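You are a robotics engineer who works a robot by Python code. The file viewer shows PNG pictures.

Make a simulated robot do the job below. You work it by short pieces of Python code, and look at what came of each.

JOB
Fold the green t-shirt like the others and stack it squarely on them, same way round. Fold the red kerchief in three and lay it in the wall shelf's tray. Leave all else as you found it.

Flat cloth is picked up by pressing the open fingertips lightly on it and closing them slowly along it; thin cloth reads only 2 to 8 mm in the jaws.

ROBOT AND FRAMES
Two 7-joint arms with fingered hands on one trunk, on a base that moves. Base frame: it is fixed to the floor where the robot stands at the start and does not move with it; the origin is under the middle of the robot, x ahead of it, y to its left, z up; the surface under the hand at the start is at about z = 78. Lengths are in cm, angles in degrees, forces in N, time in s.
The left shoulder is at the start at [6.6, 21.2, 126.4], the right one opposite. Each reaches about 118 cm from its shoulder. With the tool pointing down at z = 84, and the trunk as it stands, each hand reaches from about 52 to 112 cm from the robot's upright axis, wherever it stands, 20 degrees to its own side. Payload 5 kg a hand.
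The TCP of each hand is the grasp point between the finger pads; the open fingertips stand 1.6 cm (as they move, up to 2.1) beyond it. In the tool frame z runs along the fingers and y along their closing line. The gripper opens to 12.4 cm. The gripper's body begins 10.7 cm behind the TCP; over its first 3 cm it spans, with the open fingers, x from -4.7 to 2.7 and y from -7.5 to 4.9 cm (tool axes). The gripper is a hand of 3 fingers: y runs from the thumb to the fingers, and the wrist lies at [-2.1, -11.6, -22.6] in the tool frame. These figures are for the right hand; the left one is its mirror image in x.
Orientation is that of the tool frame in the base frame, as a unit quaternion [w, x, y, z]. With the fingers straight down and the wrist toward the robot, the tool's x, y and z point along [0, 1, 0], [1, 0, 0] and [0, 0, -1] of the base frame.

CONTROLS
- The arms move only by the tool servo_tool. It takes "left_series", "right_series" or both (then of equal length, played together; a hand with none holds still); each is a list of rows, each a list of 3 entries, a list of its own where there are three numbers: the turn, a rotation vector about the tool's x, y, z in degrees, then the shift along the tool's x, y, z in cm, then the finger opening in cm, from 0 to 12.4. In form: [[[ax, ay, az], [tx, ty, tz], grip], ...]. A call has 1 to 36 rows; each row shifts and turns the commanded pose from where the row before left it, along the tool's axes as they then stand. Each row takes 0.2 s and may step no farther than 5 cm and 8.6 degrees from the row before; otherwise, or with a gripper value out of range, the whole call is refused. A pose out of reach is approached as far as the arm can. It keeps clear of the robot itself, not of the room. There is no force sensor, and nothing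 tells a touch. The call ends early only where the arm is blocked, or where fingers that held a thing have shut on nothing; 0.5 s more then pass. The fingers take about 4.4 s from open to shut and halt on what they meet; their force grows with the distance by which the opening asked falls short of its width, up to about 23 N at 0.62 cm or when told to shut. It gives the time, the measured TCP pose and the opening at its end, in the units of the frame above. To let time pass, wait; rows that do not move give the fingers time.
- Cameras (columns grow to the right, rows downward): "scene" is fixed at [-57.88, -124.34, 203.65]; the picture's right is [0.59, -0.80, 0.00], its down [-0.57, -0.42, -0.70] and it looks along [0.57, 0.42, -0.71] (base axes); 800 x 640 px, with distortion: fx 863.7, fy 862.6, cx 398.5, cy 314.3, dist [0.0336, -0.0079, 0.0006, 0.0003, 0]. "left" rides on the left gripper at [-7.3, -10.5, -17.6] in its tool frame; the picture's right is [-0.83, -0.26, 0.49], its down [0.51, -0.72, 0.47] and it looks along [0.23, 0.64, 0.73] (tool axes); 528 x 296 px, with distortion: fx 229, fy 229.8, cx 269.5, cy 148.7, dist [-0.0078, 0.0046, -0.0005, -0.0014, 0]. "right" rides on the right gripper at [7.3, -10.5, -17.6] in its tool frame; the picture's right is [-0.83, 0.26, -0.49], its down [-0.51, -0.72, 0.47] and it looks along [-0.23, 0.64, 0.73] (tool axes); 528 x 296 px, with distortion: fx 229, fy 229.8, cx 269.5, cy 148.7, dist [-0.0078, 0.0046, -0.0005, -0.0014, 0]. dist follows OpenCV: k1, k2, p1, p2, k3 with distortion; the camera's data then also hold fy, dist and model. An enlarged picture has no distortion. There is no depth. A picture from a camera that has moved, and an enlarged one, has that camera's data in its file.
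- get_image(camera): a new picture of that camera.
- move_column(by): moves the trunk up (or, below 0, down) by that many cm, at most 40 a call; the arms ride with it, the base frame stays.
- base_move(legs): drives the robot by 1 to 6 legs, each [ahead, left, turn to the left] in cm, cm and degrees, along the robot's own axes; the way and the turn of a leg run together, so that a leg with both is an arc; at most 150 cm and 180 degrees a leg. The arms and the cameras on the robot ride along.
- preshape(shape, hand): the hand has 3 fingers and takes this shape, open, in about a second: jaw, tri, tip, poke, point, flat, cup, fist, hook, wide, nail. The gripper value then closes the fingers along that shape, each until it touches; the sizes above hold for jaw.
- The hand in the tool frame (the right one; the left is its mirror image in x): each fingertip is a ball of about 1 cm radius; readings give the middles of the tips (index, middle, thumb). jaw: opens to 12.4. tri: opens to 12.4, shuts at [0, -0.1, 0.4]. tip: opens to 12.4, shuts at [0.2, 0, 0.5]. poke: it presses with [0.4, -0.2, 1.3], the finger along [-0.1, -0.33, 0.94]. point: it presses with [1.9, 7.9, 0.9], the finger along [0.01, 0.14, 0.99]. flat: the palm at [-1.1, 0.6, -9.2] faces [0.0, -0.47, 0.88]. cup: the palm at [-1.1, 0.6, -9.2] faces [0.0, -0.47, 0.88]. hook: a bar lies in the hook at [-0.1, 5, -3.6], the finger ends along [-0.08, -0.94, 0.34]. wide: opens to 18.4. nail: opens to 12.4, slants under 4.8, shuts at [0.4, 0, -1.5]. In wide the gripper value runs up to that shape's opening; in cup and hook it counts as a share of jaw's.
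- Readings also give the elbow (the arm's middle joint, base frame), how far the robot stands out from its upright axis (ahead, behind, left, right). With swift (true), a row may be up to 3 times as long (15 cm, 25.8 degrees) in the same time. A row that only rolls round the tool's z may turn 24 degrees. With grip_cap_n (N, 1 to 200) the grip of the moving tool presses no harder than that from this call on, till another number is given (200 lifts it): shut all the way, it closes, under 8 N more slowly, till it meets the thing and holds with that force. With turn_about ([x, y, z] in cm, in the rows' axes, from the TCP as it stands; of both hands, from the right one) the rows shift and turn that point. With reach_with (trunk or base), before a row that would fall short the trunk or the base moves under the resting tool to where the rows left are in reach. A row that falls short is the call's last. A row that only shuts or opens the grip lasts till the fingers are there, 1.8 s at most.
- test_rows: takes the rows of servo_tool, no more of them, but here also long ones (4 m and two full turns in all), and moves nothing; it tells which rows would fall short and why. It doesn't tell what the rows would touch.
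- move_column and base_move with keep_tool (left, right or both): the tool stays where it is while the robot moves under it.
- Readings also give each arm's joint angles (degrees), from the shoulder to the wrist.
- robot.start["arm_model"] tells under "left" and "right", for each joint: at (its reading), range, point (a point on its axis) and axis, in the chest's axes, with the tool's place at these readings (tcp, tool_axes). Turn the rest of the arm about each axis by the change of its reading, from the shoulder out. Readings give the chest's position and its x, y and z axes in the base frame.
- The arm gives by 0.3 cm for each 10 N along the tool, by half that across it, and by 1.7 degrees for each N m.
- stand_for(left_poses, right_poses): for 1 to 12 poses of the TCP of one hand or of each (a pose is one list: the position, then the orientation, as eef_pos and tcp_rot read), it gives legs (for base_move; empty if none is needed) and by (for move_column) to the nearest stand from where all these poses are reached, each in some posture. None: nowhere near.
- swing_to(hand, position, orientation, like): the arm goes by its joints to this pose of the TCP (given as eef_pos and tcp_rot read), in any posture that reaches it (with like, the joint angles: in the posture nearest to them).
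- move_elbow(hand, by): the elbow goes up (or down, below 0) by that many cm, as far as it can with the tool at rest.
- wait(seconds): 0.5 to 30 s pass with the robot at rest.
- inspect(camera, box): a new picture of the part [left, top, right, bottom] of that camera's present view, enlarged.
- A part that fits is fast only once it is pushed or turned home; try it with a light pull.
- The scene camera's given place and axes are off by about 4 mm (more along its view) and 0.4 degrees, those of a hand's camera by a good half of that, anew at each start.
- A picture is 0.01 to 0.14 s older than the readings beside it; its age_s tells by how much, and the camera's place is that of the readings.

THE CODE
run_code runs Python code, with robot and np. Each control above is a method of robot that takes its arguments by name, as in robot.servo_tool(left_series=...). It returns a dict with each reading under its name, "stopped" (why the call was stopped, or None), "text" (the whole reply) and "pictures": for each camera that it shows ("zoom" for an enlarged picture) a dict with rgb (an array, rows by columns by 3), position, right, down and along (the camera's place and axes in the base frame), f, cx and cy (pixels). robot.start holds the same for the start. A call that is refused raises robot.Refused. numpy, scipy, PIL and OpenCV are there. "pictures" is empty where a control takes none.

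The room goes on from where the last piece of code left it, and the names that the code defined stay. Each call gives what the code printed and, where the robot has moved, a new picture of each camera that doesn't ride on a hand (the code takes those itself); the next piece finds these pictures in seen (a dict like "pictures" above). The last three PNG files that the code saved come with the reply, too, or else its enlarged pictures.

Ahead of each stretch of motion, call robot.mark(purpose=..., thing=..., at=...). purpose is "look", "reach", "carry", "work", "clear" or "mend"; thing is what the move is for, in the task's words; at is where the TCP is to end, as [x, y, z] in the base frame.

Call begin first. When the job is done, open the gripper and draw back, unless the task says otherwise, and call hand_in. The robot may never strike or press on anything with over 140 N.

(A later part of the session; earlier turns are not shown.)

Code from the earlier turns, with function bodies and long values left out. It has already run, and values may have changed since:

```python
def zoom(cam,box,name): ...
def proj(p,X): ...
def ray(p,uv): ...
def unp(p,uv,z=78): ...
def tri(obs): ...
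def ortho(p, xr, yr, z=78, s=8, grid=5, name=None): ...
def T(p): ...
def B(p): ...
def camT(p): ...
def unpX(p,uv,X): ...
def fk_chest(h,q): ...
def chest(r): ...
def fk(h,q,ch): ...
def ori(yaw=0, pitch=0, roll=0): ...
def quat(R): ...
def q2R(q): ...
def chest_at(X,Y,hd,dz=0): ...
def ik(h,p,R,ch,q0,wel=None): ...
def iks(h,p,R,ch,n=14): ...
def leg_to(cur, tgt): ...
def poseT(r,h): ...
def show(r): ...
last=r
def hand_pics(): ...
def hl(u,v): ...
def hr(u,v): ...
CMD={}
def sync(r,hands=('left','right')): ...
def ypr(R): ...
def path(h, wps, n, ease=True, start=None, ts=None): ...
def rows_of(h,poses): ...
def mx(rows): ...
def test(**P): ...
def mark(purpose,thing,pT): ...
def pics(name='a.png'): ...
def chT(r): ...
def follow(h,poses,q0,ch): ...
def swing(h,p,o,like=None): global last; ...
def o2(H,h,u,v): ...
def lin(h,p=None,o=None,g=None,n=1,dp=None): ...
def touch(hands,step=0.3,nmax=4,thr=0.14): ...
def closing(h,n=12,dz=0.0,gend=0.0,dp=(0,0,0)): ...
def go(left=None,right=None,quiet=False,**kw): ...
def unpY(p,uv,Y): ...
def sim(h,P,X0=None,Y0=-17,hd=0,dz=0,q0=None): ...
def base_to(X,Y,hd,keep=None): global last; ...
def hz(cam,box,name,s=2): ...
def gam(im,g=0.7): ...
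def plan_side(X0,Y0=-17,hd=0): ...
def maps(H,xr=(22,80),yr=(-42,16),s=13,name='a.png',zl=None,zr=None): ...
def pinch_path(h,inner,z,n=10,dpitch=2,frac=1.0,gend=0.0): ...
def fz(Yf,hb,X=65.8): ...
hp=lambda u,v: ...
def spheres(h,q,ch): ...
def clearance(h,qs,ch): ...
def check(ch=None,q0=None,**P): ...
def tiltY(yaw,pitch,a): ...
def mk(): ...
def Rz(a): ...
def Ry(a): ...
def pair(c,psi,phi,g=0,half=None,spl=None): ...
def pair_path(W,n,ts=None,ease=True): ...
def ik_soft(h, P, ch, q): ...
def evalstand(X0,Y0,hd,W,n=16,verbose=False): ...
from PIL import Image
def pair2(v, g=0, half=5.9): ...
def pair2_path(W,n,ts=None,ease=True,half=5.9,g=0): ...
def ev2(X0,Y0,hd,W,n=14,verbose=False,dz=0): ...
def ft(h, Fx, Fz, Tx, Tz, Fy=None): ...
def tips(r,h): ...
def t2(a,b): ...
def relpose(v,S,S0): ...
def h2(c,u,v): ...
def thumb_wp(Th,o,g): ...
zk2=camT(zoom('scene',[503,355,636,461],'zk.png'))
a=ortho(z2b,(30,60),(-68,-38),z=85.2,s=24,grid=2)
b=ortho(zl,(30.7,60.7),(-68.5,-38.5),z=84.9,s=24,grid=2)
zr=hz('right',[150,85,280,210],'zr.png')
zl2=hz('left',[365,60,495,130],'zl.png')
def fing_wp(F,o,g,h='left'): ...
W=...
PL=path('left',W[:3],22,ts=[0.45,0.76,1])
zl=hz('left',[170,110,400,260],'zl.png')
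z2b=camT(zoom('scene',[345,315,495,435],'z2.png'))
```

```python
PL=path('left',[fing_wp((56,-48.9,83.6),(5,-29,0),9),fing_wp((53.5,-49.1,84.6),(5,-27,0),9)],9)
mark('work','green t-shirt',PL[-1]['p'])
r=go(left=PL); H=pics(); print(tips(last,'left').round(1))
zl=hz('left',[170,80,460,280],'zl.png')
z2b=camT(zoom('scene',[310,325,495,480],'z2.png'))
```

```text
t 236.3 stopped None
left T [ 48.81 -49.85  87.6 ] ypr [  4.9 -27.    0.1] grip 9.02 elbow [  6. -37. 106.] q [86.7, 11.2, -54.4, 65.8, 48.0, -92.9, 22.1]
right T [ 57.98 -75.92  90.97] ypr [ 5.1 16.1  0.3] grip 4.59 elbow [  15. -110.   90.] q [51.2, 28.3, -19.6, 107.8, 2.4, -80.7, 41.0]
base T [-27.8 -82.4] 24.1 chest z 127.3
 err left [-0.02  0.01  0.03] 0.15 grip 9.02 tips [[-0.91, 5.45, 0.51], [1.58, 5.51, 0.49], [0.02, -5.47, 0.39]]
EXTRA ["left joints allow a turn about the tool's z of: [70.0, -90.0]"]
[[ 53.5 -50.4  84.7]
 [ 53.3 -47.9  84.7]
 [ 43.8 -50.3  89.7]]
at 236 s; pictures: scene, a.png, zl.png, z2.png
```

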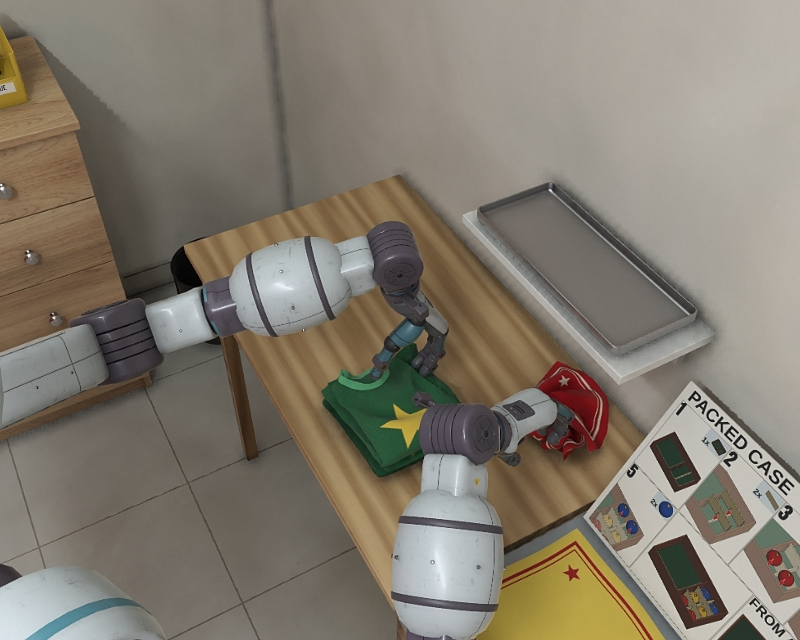

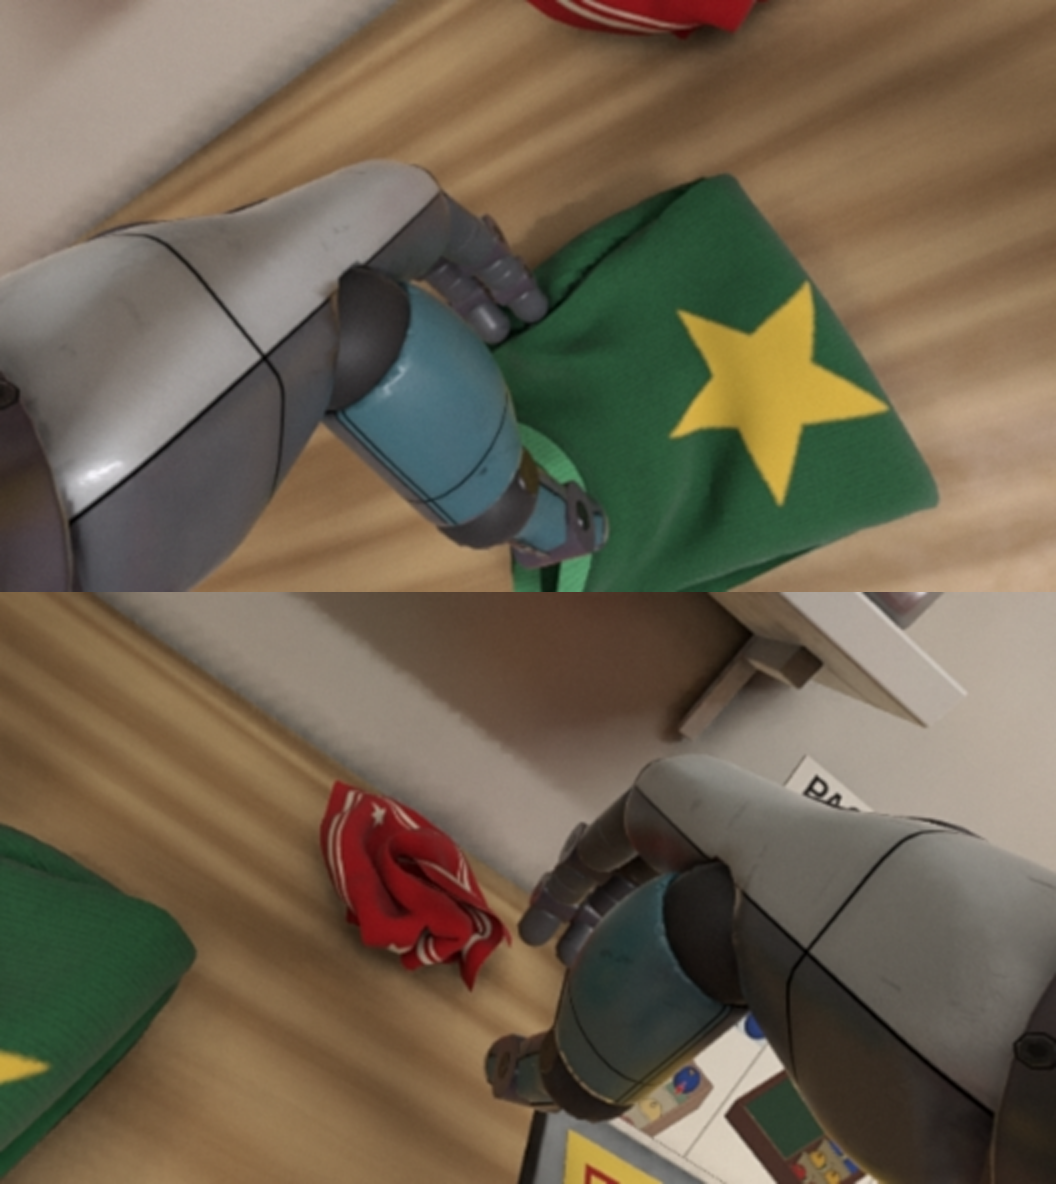

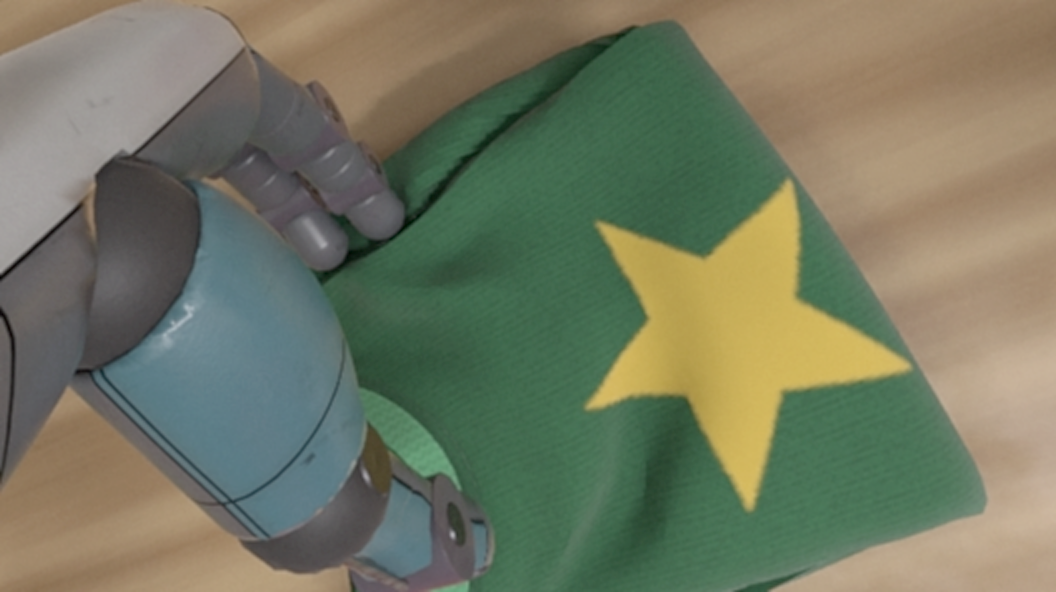

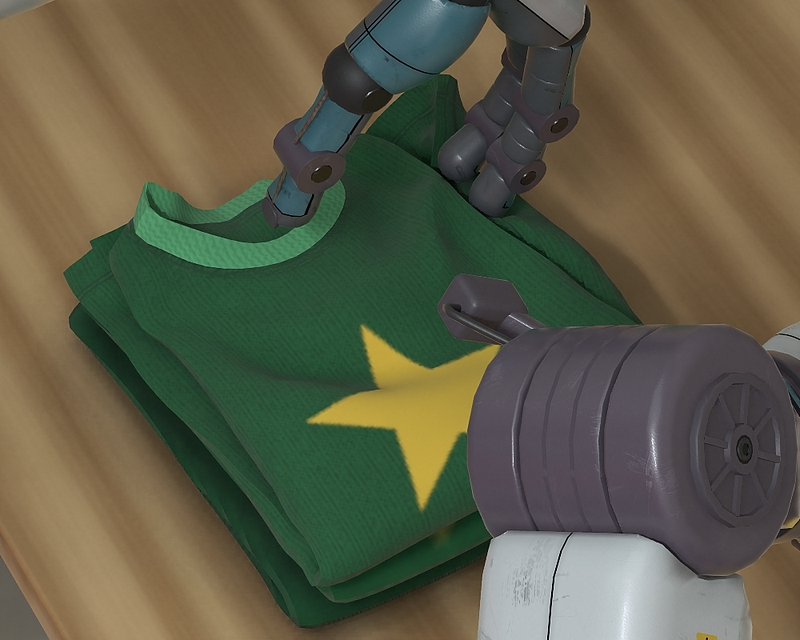

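```python
PL=path('left',[fing_wp((56,-49,85.0),(5,-26,0),9),fing_wp((58,-46.5,86.3),(5,-24,0),9)],7)
mark('clear','green t-shirt',PL[-1]['p'])
r=go(left=PL); H=pics(); print(tips(last,'left').round(1))
zl=hz('left',[170,100,460,296],'zl.png')
z2b=camT(zoom('scene',[310,325,495,480],'z2.png'))
```

```text
t 238.3 stopped None
left T [ 53.15 -47.2   89.06] ypr [  5.  -23.9   0.1] grip 9.02 elbow [  8. -39. 108.] q [90.1, 8.7, -53.3, 57.0, 47.2, -88.3, 17.1]
right T [ 57.98 -75.93  90.97] ypr [ 5.1 16.1  0.2] grip 4.59 elbow [  15. -110.   90.] q [51.2, 28.3, -19.6, 107.8, 2.4, -80.7, 41.0]
base T [-27.8 -82.4] 24.1 chest z 127.3
 err left [-0.03  0.07  0.05] 0.16 grip 9.02 tips [[-0.91, 5.45, 0.51], [1.58, 5.51, 0.49], [0.02, -5.47, 0.39]]
EXTRA ["left joints allow a turn about the tool's z of: [50.0, -80.0]"]
[[ 58.  -47.7  86.4]
 [ 57.8 -45.2  86.4]
 [ 48.  -47.6  90.9]]
at 238 s; pictures: scene, a.png, zl.png, z2.png
```

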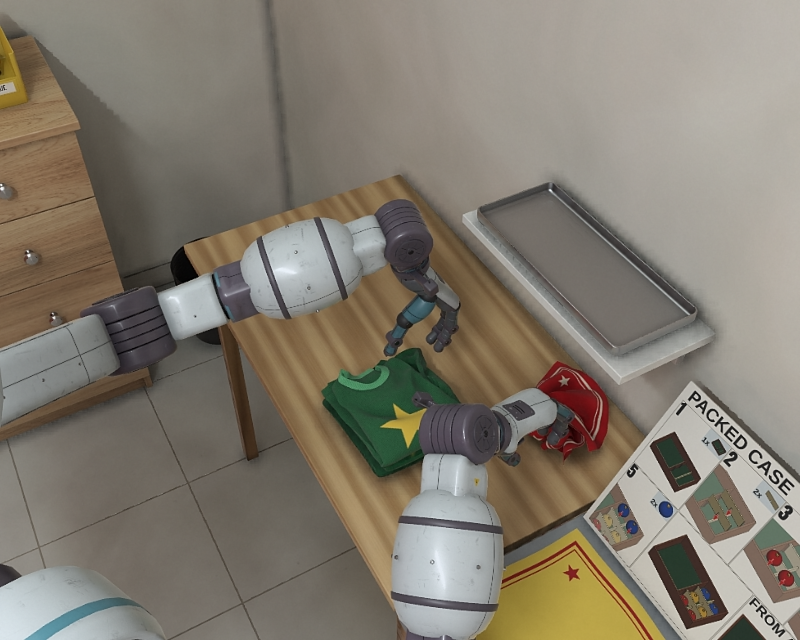

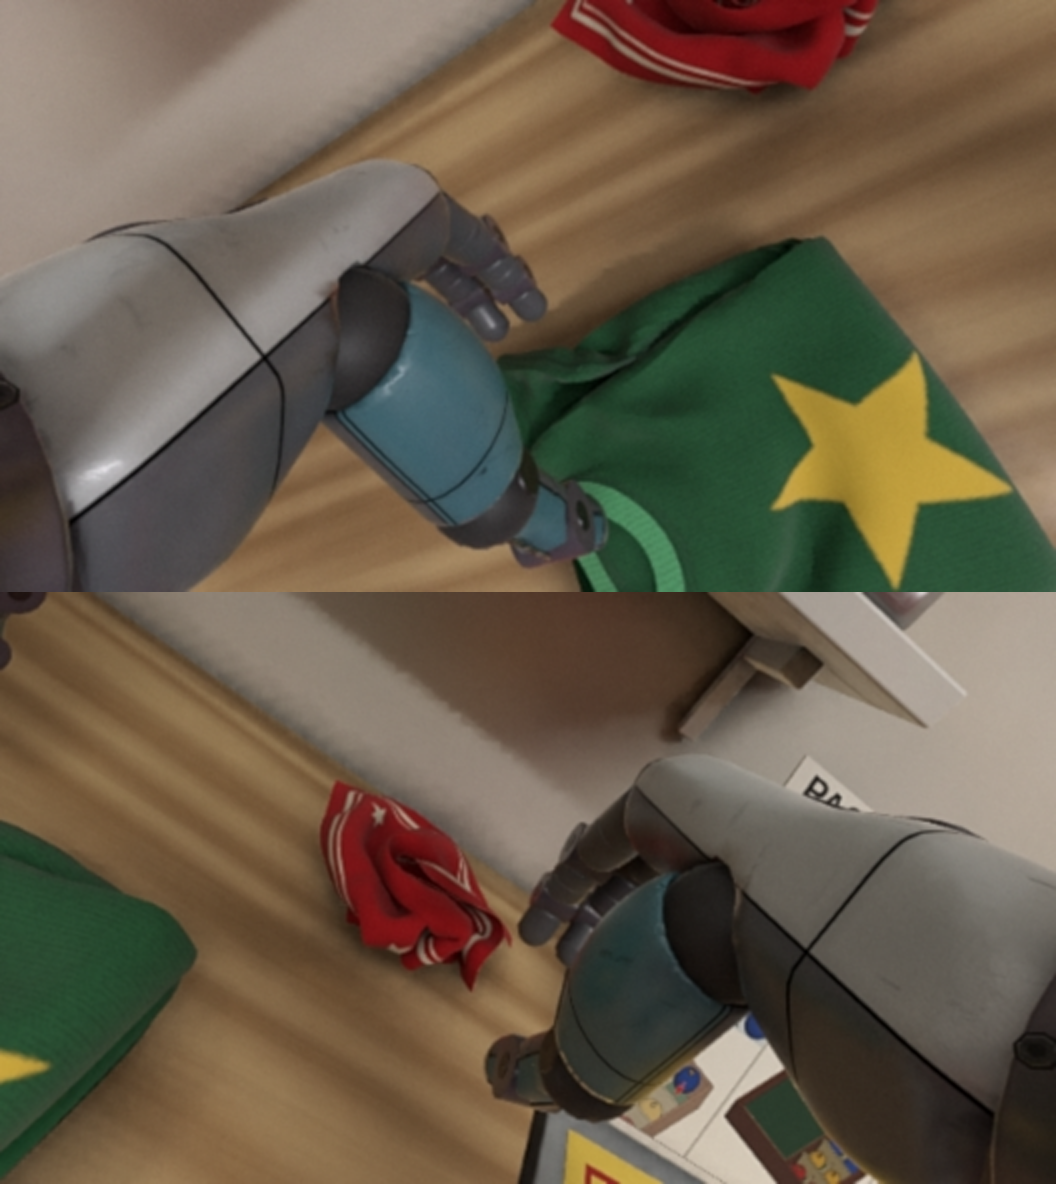

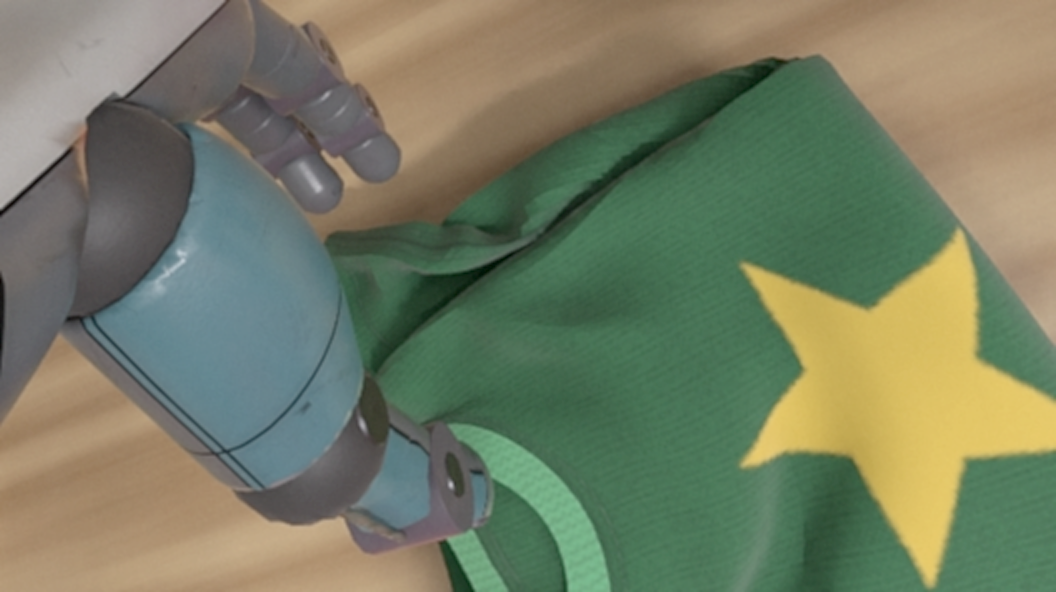

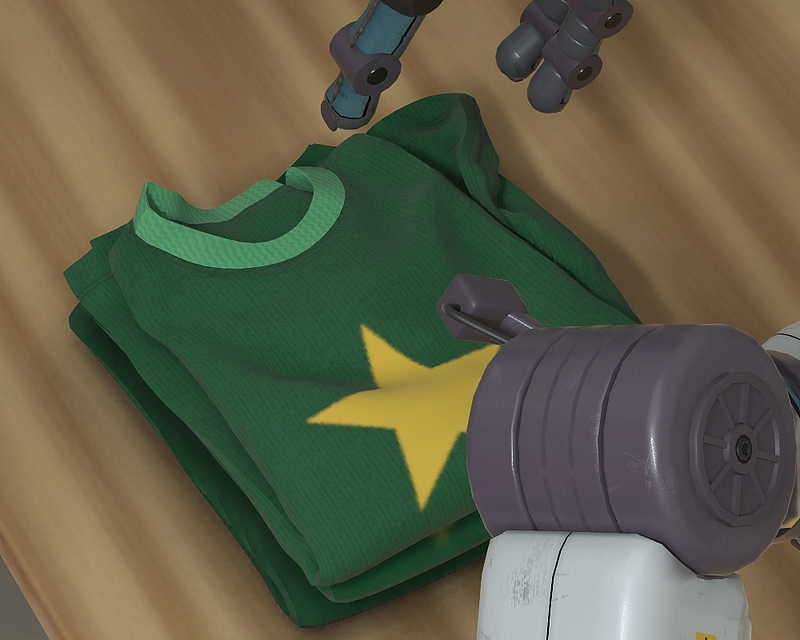

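```python
zl['position']=zl['position']-np.array([0.7,-0.5,-0.3])
print('tip',tri([(z2b,(468,97)),h2(zl,333,236)]),'notch',tri([(z2b,(498,172)),h2(zl,440,222)]))
print('side',np.round(unp(zl,(560/2,140/2),84),1),np.round(unp(zl,(815/2,57/2),84.8),1))
# kerchief
for nm,a,b,c in [('C',(626,546),(366,640),(965,270)),('B',(718,441),(515,583),(895,136)),('A',(303,46),(328,36),(54,405)),('C stripe corner',(610,478),None,(865,257)),('top of loop',(700,385),(490,505),(815,115)),('D?',(330,380),None,(530,460))]:
    obs=[h2(zr,*a),h2(zl2,*c)]
    print(nm,'hands',tri(obs),'r+scene',tri([h2(zr,*a),(zk2,b)]) if b else '')
```

```text
tip (array([ 55.78, -43.  ,  82.9 ]), array([0.12, 0.12])) notch (array([ 54.5 , -47.63,  83.06]), array([0., 0.]))
side [ 55.2 -53.2  84. ] [ 54.  -61.6  84.8]
C hands (array([ 66.62, -75.78,  78.25]), array([0.36, 0.36])) r+scene (array([ 65.76, -75.3 ,  79.63]), array([0.01, 0.01]))
B hands (array([ 70.97, -76.79,  80.31]), array([0.37, 0.37])) r+scene (array([ 69.97, -76.46,  81.32]), array([0.23, 0.23]))
A hands (array([ 79.98, -55.46,  78.08]), array([0.48, 0.48])) r+scene (array([ 78.86, -55.9 ,  79.41]), array([0.04, 0.04]))
C stripe corner hands (array([ 67.87, -74.2 ,  79.08]), array([0.45, 0.45])) r+scene 
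top of loop hands (array([ 70.83, -75.  ,  82.05]), array([0.37, 0.37])) r+scene (array([ 70.05, -74.77,  82.91]), array([0.18, 0.18]))
D? hands (array([ 66.42, -65.16,  77.8 ]), array([0.41, 0.41])) r+scene
at 238 s; pictures: none, as the robot has not moved
```

```python
print([np.round(unp(zr,(u/2,v/2),z),1) for u,v,z in [(626,546,78.8),(598,475,78.6),(570,478,78.6)]],[np.round(unp(zl2,(u/2,v/2),z),1) for u,v,z in [(965,270,78.3),(885,290,78.0),(830,290,78.0)]])
PL=path('left',[fing_wp((58,-44.8,83.8),(5,-28,0),9),fing_wp((55,-44.9,84.2),(5,-27,0),9),fing_wp((52.0,-45.3,85.6),(5,-24,0),9)],12,ts=[0.3,0.62,1])
mark('work','green t-shirt',PL[-1]['p'])
r=go(left=PL)
PL=path('left',[fing_wp((51.8,-45.3,90),(5,-18,0),8.4),((41,-42,98),(8,5,0),6),((32,-40,102),(10,22,-3),4.6)],22,ts=[0.22,0.62,1])
PR=path('right',[((62,-77.5,88),(-22,8,0),3.8),((64.3,-78.3,84),(-40,2,0),3.2)],22)
Q=check(left=PL,right=PR); r=test(left=PL,right=PR)
if 'every row is in reach' in r['text']:
    mark('reach','red kerchief',PR[-1]['p'])
    r=go(left=PL,right=PR); H=pics()
    zr=hz('right',[130,90,330,250],'zr.png')
    z2b=camT(zoom('scene',[310,325,495,480],'z2.png'))
```

```text
[array([ 66.5, -75.5,  78.8]), array([ 68.7, -73.7,  78.6]), array([ 67.9, -72.9,  78.6])] [array([ 66. , -75.8,  78.3]), array([ 66.9, -74.5,  78. ]), array([ 67.9, -73.7,  78. ])]
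t 241.2 stopped None
left T [ 47.09 -45.99  88.33] ypr [  4.9 -24.    0.1] grip 9.02 elbow [  3. -34. 105.] q [85.0, 16.2, -52.7, 71.8, 48.0, -92.0, 21.5]
right T [ 58.   -75.93  90.97] ypr [ 5.1 16.1  0.3] grip 4.59 elbow [  15. -110.   90.] q [51.2, 28.3, -19.6, 107.8, 2.4, -80.8, 41.0]
base T [-27.8 -82.4] 24.1 chest z 127.29
 err left [-0.1   0.09  0.02] 0.18 grip 9.02 tips [[-0.91, 5.45, 0.51], [1.58, 5.51, 0.49], [0.02, -5.47, 0.39]]
EXTRA ["left joints allow a turn about the tool's z of: [80.0, -110.0]"]
left err 0.0 margin 18 q [ 62.  47. -37. 126.  28. -69.  44.] elbow [-23. -21. 101.] {'stack': (3.2, 'hand', 0)}
right err 0.0 margin 14 q [  63.   15.  -16.   80.  -16. -101.   66.] elbow [ 20. -97.  92.] {'poster': (0.5, 'hand', 21)}
arm-arm (10.3, 'cam', 'cam', 5)
{'left_series': (22, (np.float64(1.65), np.float64(3.92))), 'right_series': (22, (np.float64(0.6), np.float64(2.81)))}
every row is in reach
left fingertips at the last pose, as now bent (base frame): [[17.5, -51.7, 103.6], [18.2, -49.3, 103.5], [7.8, -48.5, 99.6]]
right fingertips at the last pose, as now bent (base frame): [[28.5, -100.4, 83.6], [26.5, -101.4, 83.6], [24.9, -94.6, 83.4]]
t 246.3 stopped None
left T [ 31.95 -39.98 101.93] ypr [10.  22.2 -3. ] grip 4.74 elbow [-23. -21. 101.] q [61.8, 46.8, -36.9, 126.2, 28.2, -68.9, 43.8]
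right T [ 64.31 -78.24  83.99] ypr [-40.   2.   0.] grip 3.14 elbow [ 20. -97.  92.] q [62.5, 14.3, -15.9, 80.3, -16.0, -100.7, 65.9]
base T [-27.8 -82.4] 24.1 chest z 127.33
 err left [-0.05  0.02 -0.07] 0.25 grip 4.74 tips [[-0.95, 3.3, 0.55], [1.47, 3.3, 0.53], [0.01, -3.45, 0.44]]
 err right [ 0.01  0.06 -0.01] 0.05 grip 3.14 tips [[0.77, 2.58, 0.49], [-1.53, 2.54, 0.5], [0.02, -2.71, 0.39]]
EXTRA ["left joints allow a turn about the tool's z of: [230.0, -60.0]", "right joints allow a turn about the tool's z of: [100.0, -190.0]"]
at 246 s; pictures: scene, a.png, zr.png, z2.png
```

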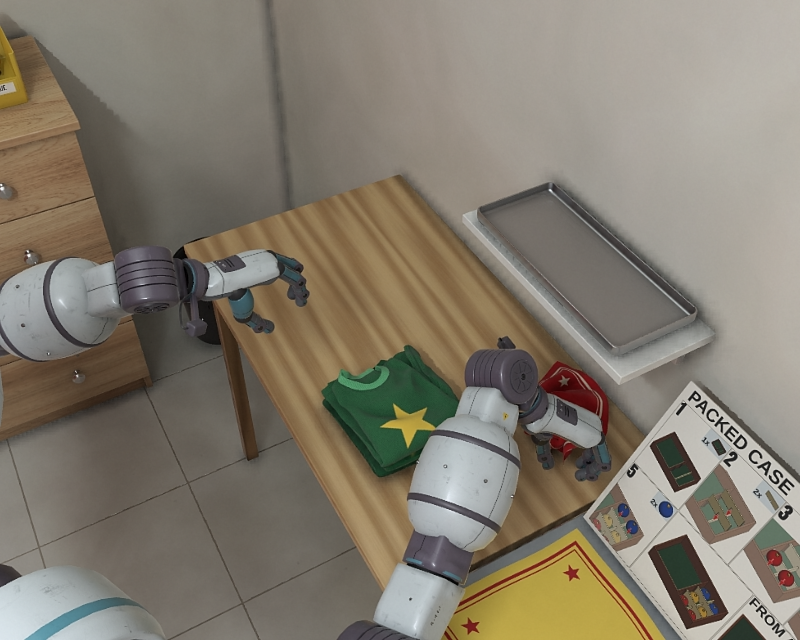

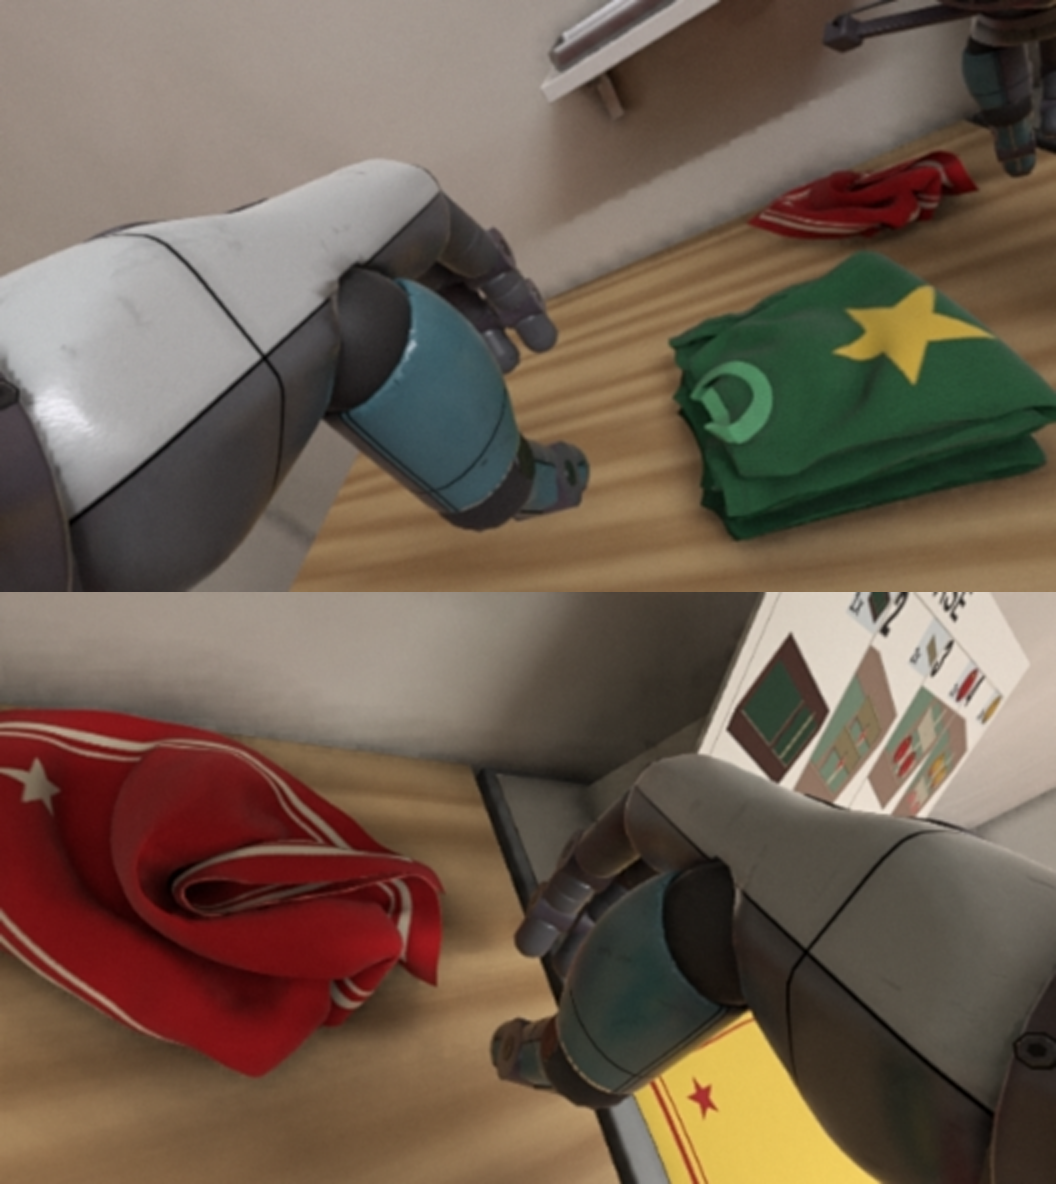

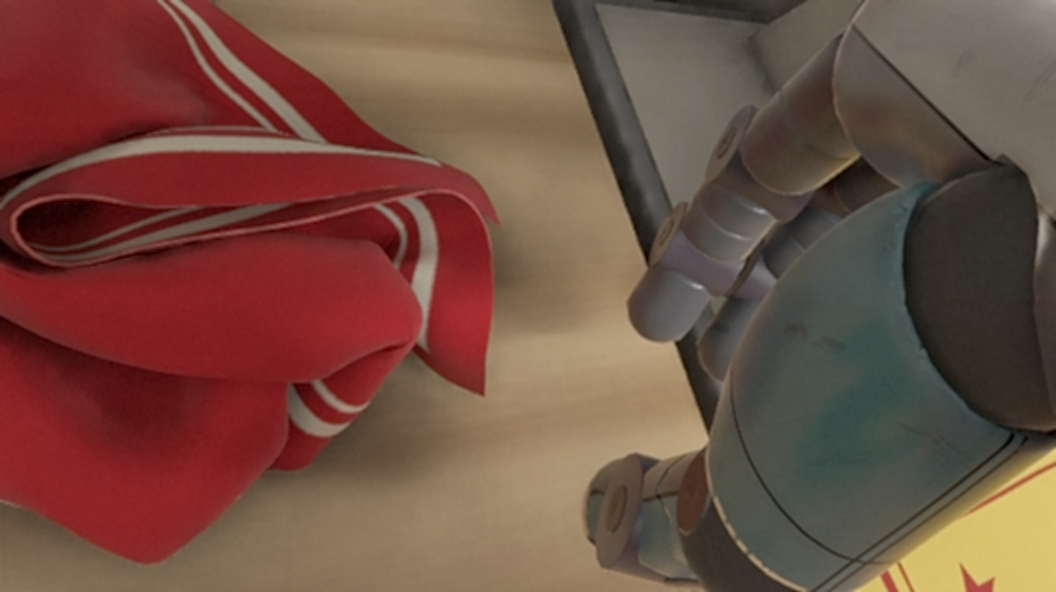

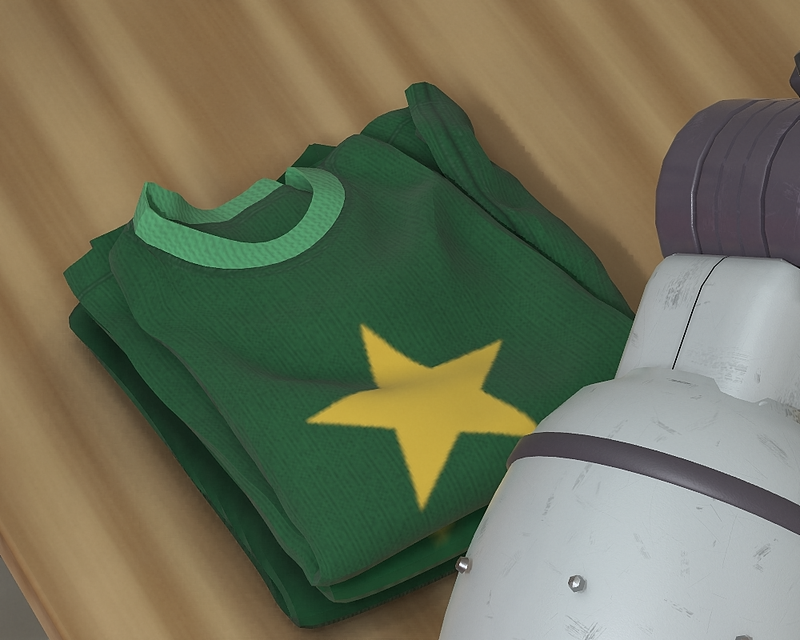

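```python
for nm,uv in [('tip',(485,395)),('bottom edge',(415,352)),('stripe corner',(428,352)),('upper edge',(492,290)),('upper edge2',(485,215)),('near fold',(420,310)),('low fold',(368,405))]:
    print(nm,[np.round(unp(zr,(uv[0]/2,uv[1]/2),z)[:2],1).tolist() for z in (78.5,79.5,80.5,82)])
print(tri([h2(zr,485,395),h2(zl2,965,270)]),tri([h2(zr,428,352),h2(zl2,865,257)]), tri([h2(zr,485,395),(zk2,(366,640))]))
```

```text
tip [[66.7, -75.6], [66.4, -75.2], [66.2, -74.7], [65.7, -74.1]]
bottom edge [[68.3, -74.0], [68.0, -73.6], [67.7, -73.2], [67.1, -72.6]]
stripe corner [[68.3, -74.3], [67.9, -73.9], [67.6, -73.5], [67.1, -73.0]]
upper edge [[69.9, -76.8], [69.5, -76.3], [69.1, -75.8], [68.5, -75.0]]
upper edge2 [[72.6, -77.3], [72.1, -76.8], [71.5, -76.3], [70.7, -75.5]]
near fold [[69.6, -74.4], [69.2, -74.0], [68.8, -73.6], [68.2, -73.0]]
low fold [[67.1, -72.4], [66.8, -72.1], [66.5, -71.8], [66.1, -71.3]]
(array([ 66.94, -76.15,  77.66]), array([0.14, 0.14])) (array([ 68.34, -74.6 ,  78.3 ]), array([0.2, 0.2])) (array([ 66.24, -75.15,  79.31]), array([0.27, 0.27]))
at 246 s; pictures: none, as the robot has not moved
```

```python
PR=path('right',[((64.9,-77.4,81.2),(-44,0,8),2.9),((67.45,-74.95,80.4),(-45,0,10),2.8)],10)
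Q=check(right=PR)
mark('reach','red kerchief',PR[-1]['p'])
r=go(right=PR); H=pics(); print(tips(last,'right').round(1))
zr=hz('right',[160,110,330,260],'zr.png'); zl2=hz('left',[420,40,528,120],'zl.png')
```

```text
right err 0.0 margin 15 q [ 62.  11. -13.  74. -17. -91.  76.] elbow [ 19. -94.  91.] {'poster': (-0.0, 'hand', 3)}
arm-arm (30.0, 'hand', 'wrist', 0)
t 248.7 stopped None
left T [ 31.98 -39.98 101.98] ypr [10.  22.2 -3. ] grip 4.74 elbow [-23. -21. 101.] q [61.8, 46.8, -36.9, 126.2, 28.2, -68.9, 43.8]
right T [ 67.41 -74.89  80.32] ypr [-45.1  -0.1   9.7] grip 2.8 elbow [ 20. -96.  92.] q [63.2, 13.3, -17.0, 73.8, -13.3, -91.8, 78.7]
base T [-27.8 -82.4] 24.1 chest z 127.34
 err right [-0.04  0.06 -0.08] 0.33 grip 2.8 tips [[0.8, 2.43, 0.47], [-1.4, 2.38, 0.55], [0.11, -2.61, 0.4]]
EXTRA ["right joints allow a turn about the tool's z of: [80.0, -180.0]"]
[[ 69.7 -76.   80. ]
 [ 68.2 -77.5  79.5]
 [ 65.7 -72.9  79.9]]
at 249 s; pictures: scene, a.png, zr.png, zl.png
```

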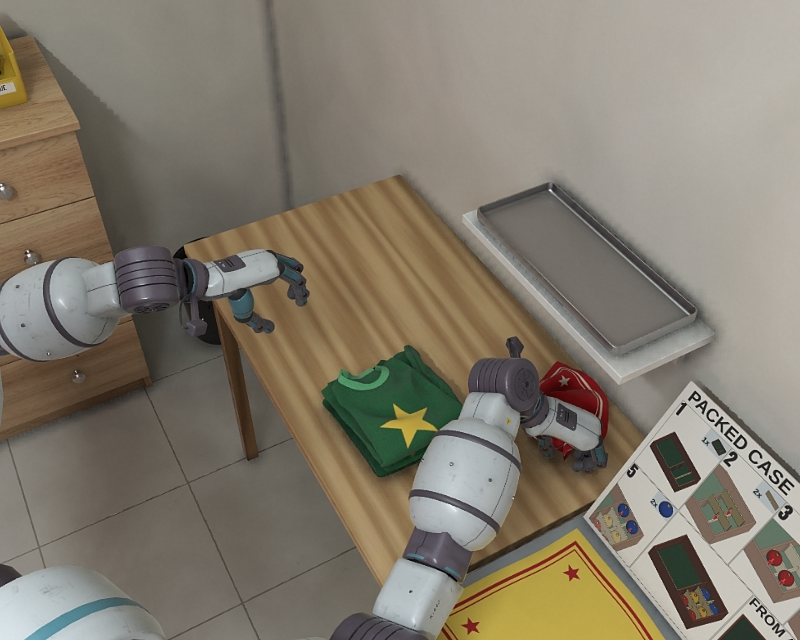

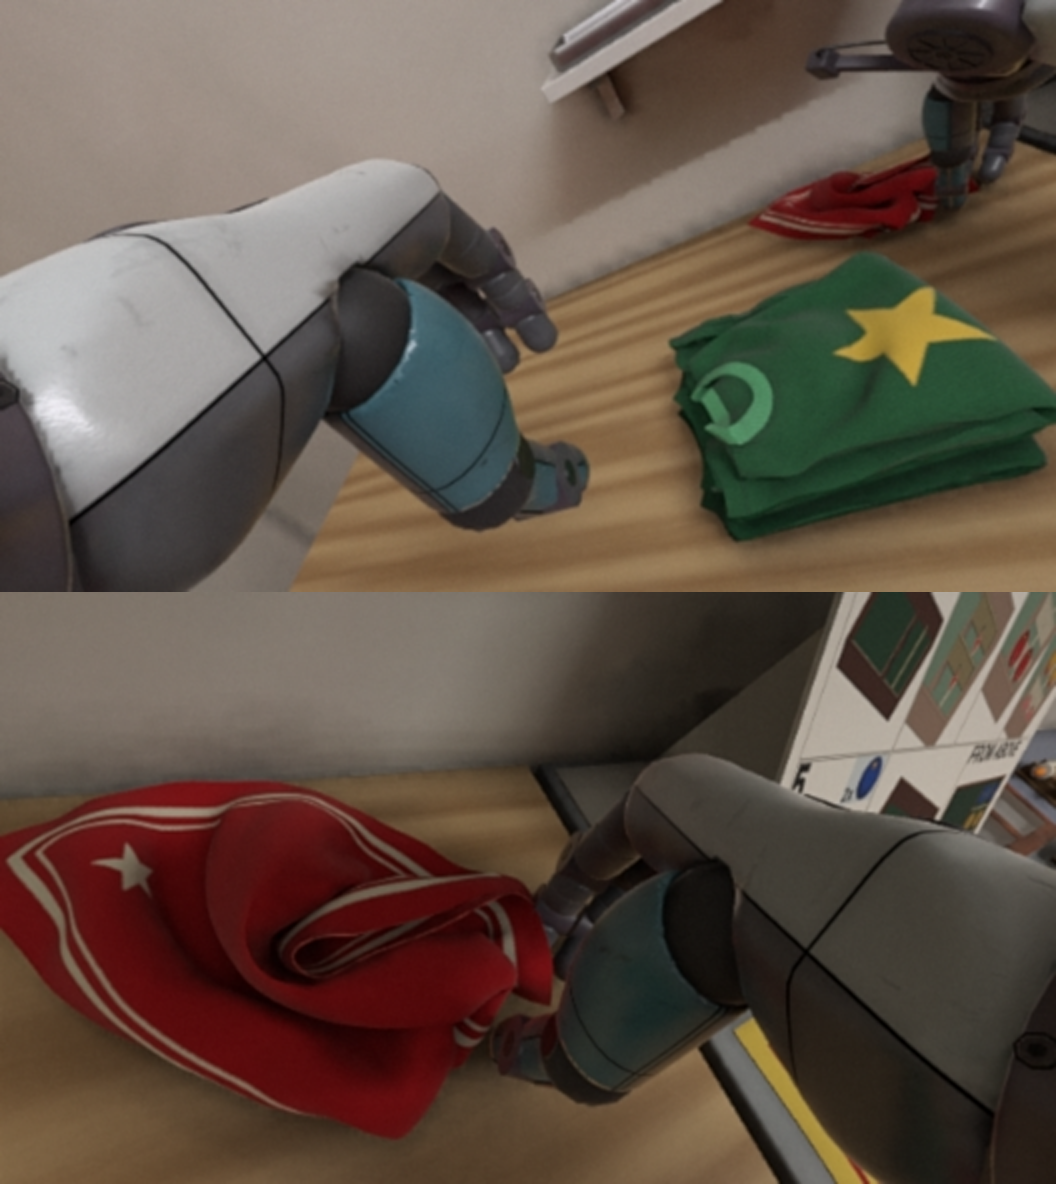

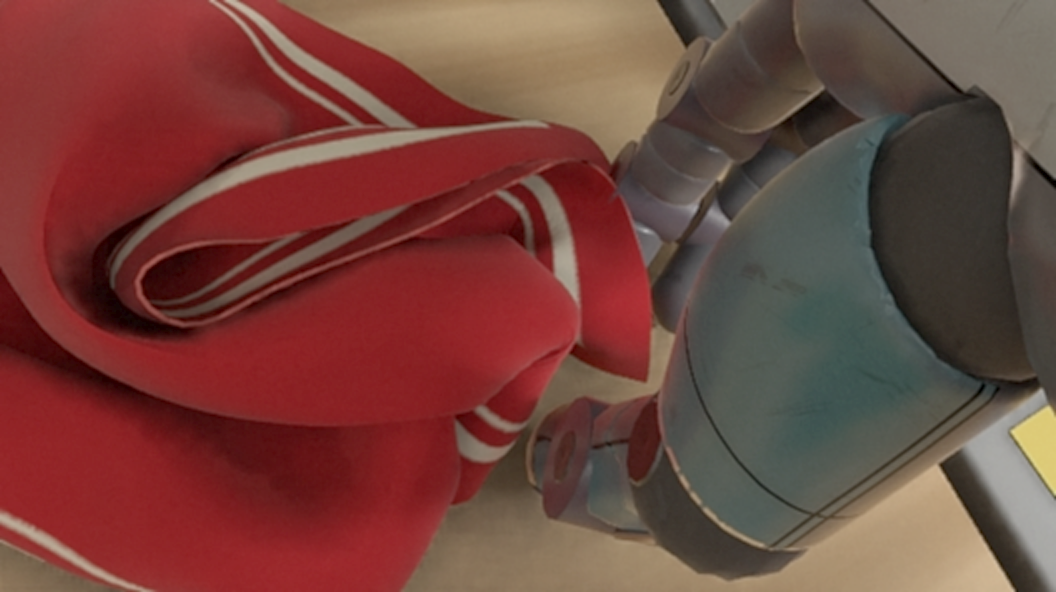

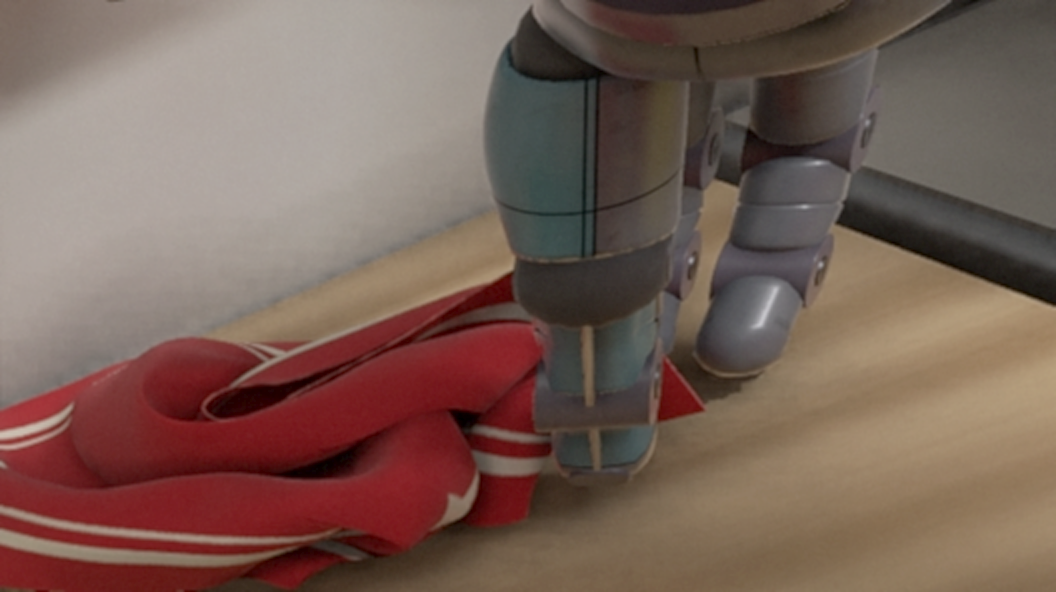

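```python
c=CMD['right']; lat=np.array([0.707,0.707,0]); cl=np.array([0.707,-0.707,0])
PR=[dict(p=c['p']+lat*0.6*min(1,max(0,(i-1)/4))-cl*0.2*min(1,i/3),R=c['R'],g=max(0,2.8*(1-i/7))) for i in range(1,10)]
mark('reach','red kerchief',PR[-1]['p'])
r=go(right=PR); H=pics()
zr=hz('right',[160,110,330,260],'zr.png'); zl2=hz('left',[420,40,528,120],'zl.png')
```

```text
t 251.3 stopped None
left T [ 31.97 -40.   101.96] ypr [10.  22.2 -3. ] grip 4.74 elbow [-23. -21. 101.] q [61.8, 46.8, -36.9, 126.2, 28.2, -68.9, 43.8]
right T [ 67.69 -74.33  80.4 ] ypr [-45.1  -0.1   9.7] grip 0.35 elbow [ 20. -95.  92.] q [63.9, 12.8, -17.1, 72.8, -13.5, -91.5, 78.8]
base T [-27.8 -82.4] 24.1 chest z 127.35
 err right [-0.04  0.06  0.  ] 0.33 grip 0.35 tips [[0.84, 0.89, 0.39], [-1.53, 0.71, 0.33], [0.0, -0.42, 0.02]]
EXTRA ["right joints allow a turn about the tool's z of: [80.0, -180.0]"]
at 251 s; pictures: scene, a.png, zr.png, zl.png
```

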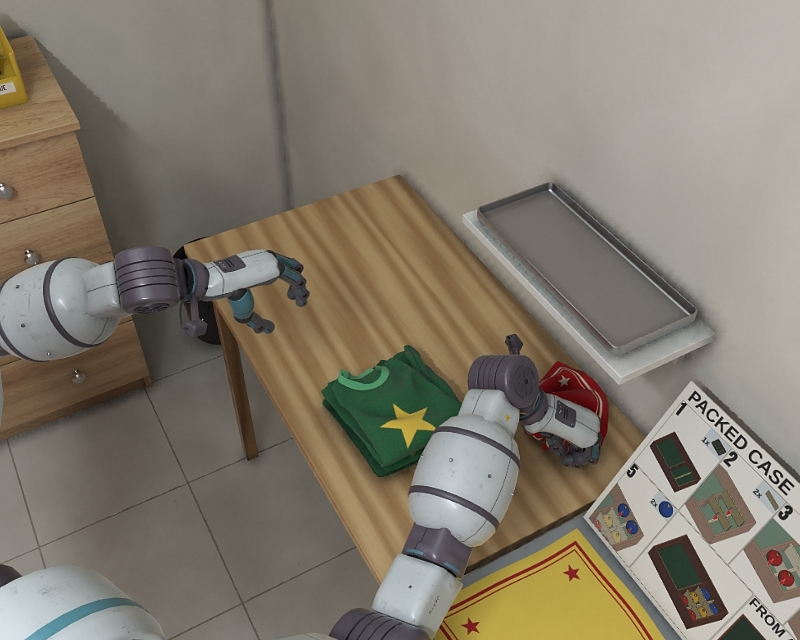

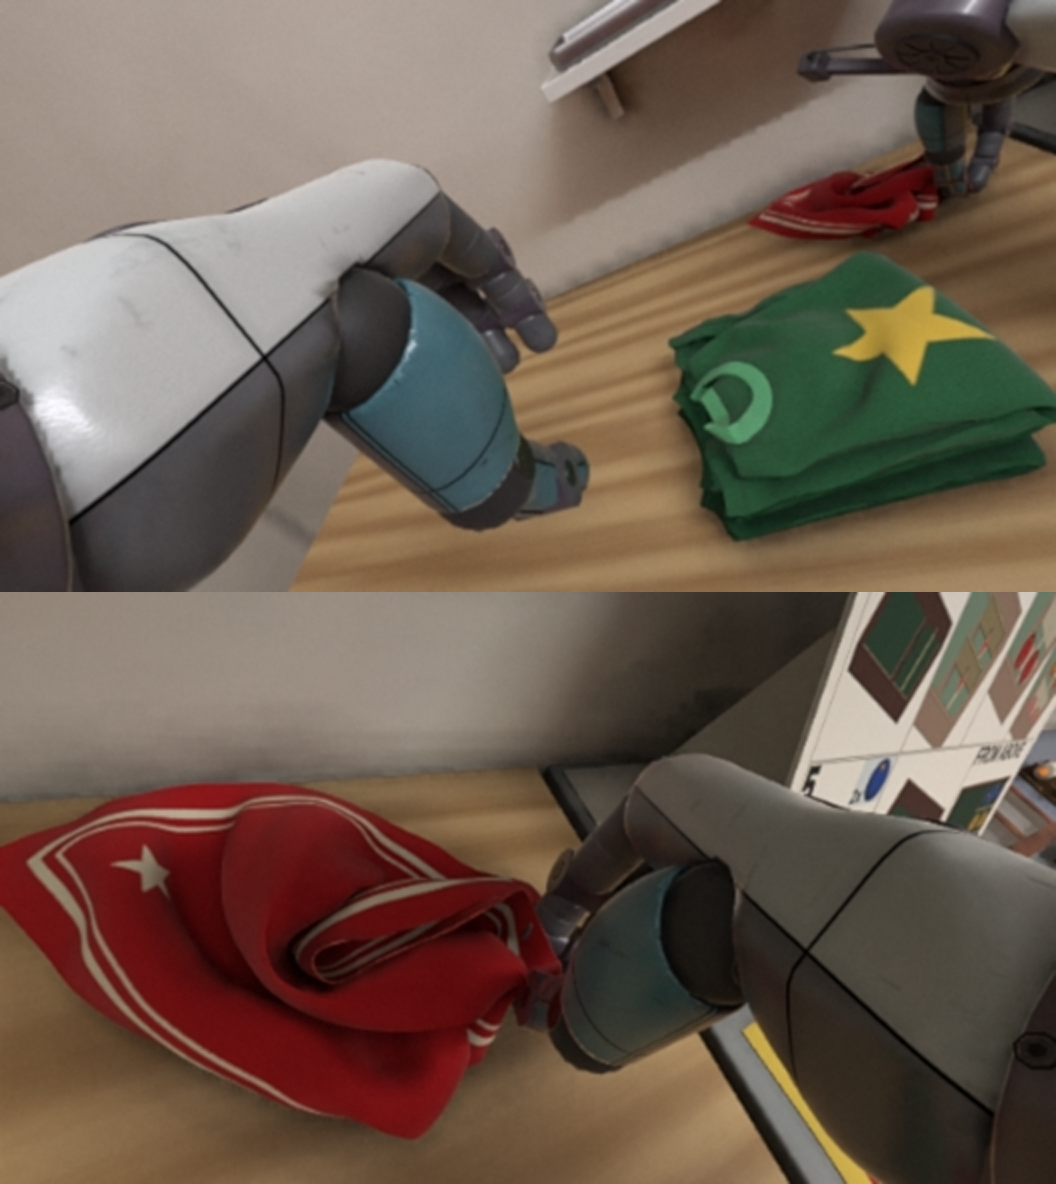

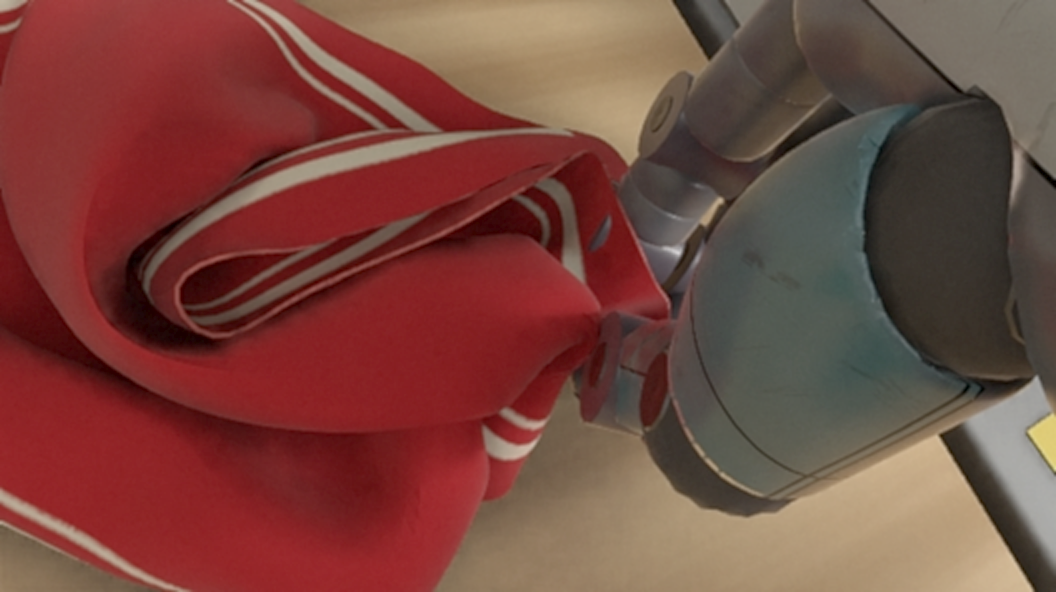

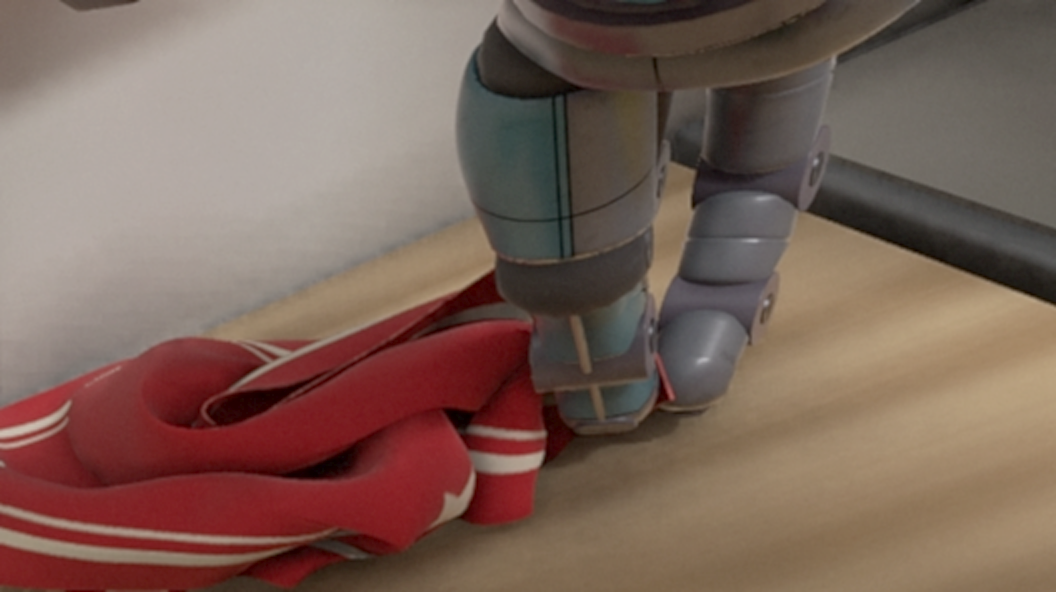

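```python
PR=path('right',[((65,-74,88),(-38,12,10),0),((58.3,-73.5,102),(-20,38,10),0),((55.5,-73,119),(-3,55,12),0),((46,-69,133),(12,60,15),0)],32)
Q=check(right=PR); r=test(right=PR)
if 'every row is in reach' in r['text']:
    mark('carry','red kerchief',PR[-1]['p'])
    r=go(right=PR); H=pics()
```

```text
right err 0.0 margin 9 q [ 74.  30. -30. 135. -15. -89.  57.] elbow [  27. -106.  101.] {'shelf': (4.1, 'hand', 8), 'poster': (3.1, 'hand', 0)}
arm-arm (18.0, 'hand', 'cam', 14)
{'right_series': (32, (np.float64(2.46), np.float64(4.31)))}
every row is in reach
right fingertips at the last pose, as now bent (base frame): [[14.5, -81.2, 133.7], [13.8, -83.4, 133.0], [13.4, -81.6, 132.6]]
t 258.2 stopped None
left T [ 31.95 -40.   101.97] ypr [10.  22.2 -3. ] grip 4.74 elbow [-23. -21. 101.] q [61.8, 46.8, -36.9, 126.3, 28.2, -69.0, 43.9]
right T [ 46.01 -68.92 133.  ] ypr [11.9 60.2 15.1] grip 0.08 elbow [  27. -106.  101.] q [73.6, 30.1, -30.0, 134.4, -15.2, -89.0, 56.7]
base T [-27.8 -82.4] 24.1 chest z 127.31
 err right [0.01 0.08 0.  ] 0.26 grip 0.08 tips [[0.91, 0.61, 0.39], [-1.47, 0.76, 0.3], [-0.27, -0.43, 0.12]]
EXTRA ["right joints allow a turn about the tool's z of: [90.0, -300.0]"]
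at 259 s; pictures: scene, a.png
```

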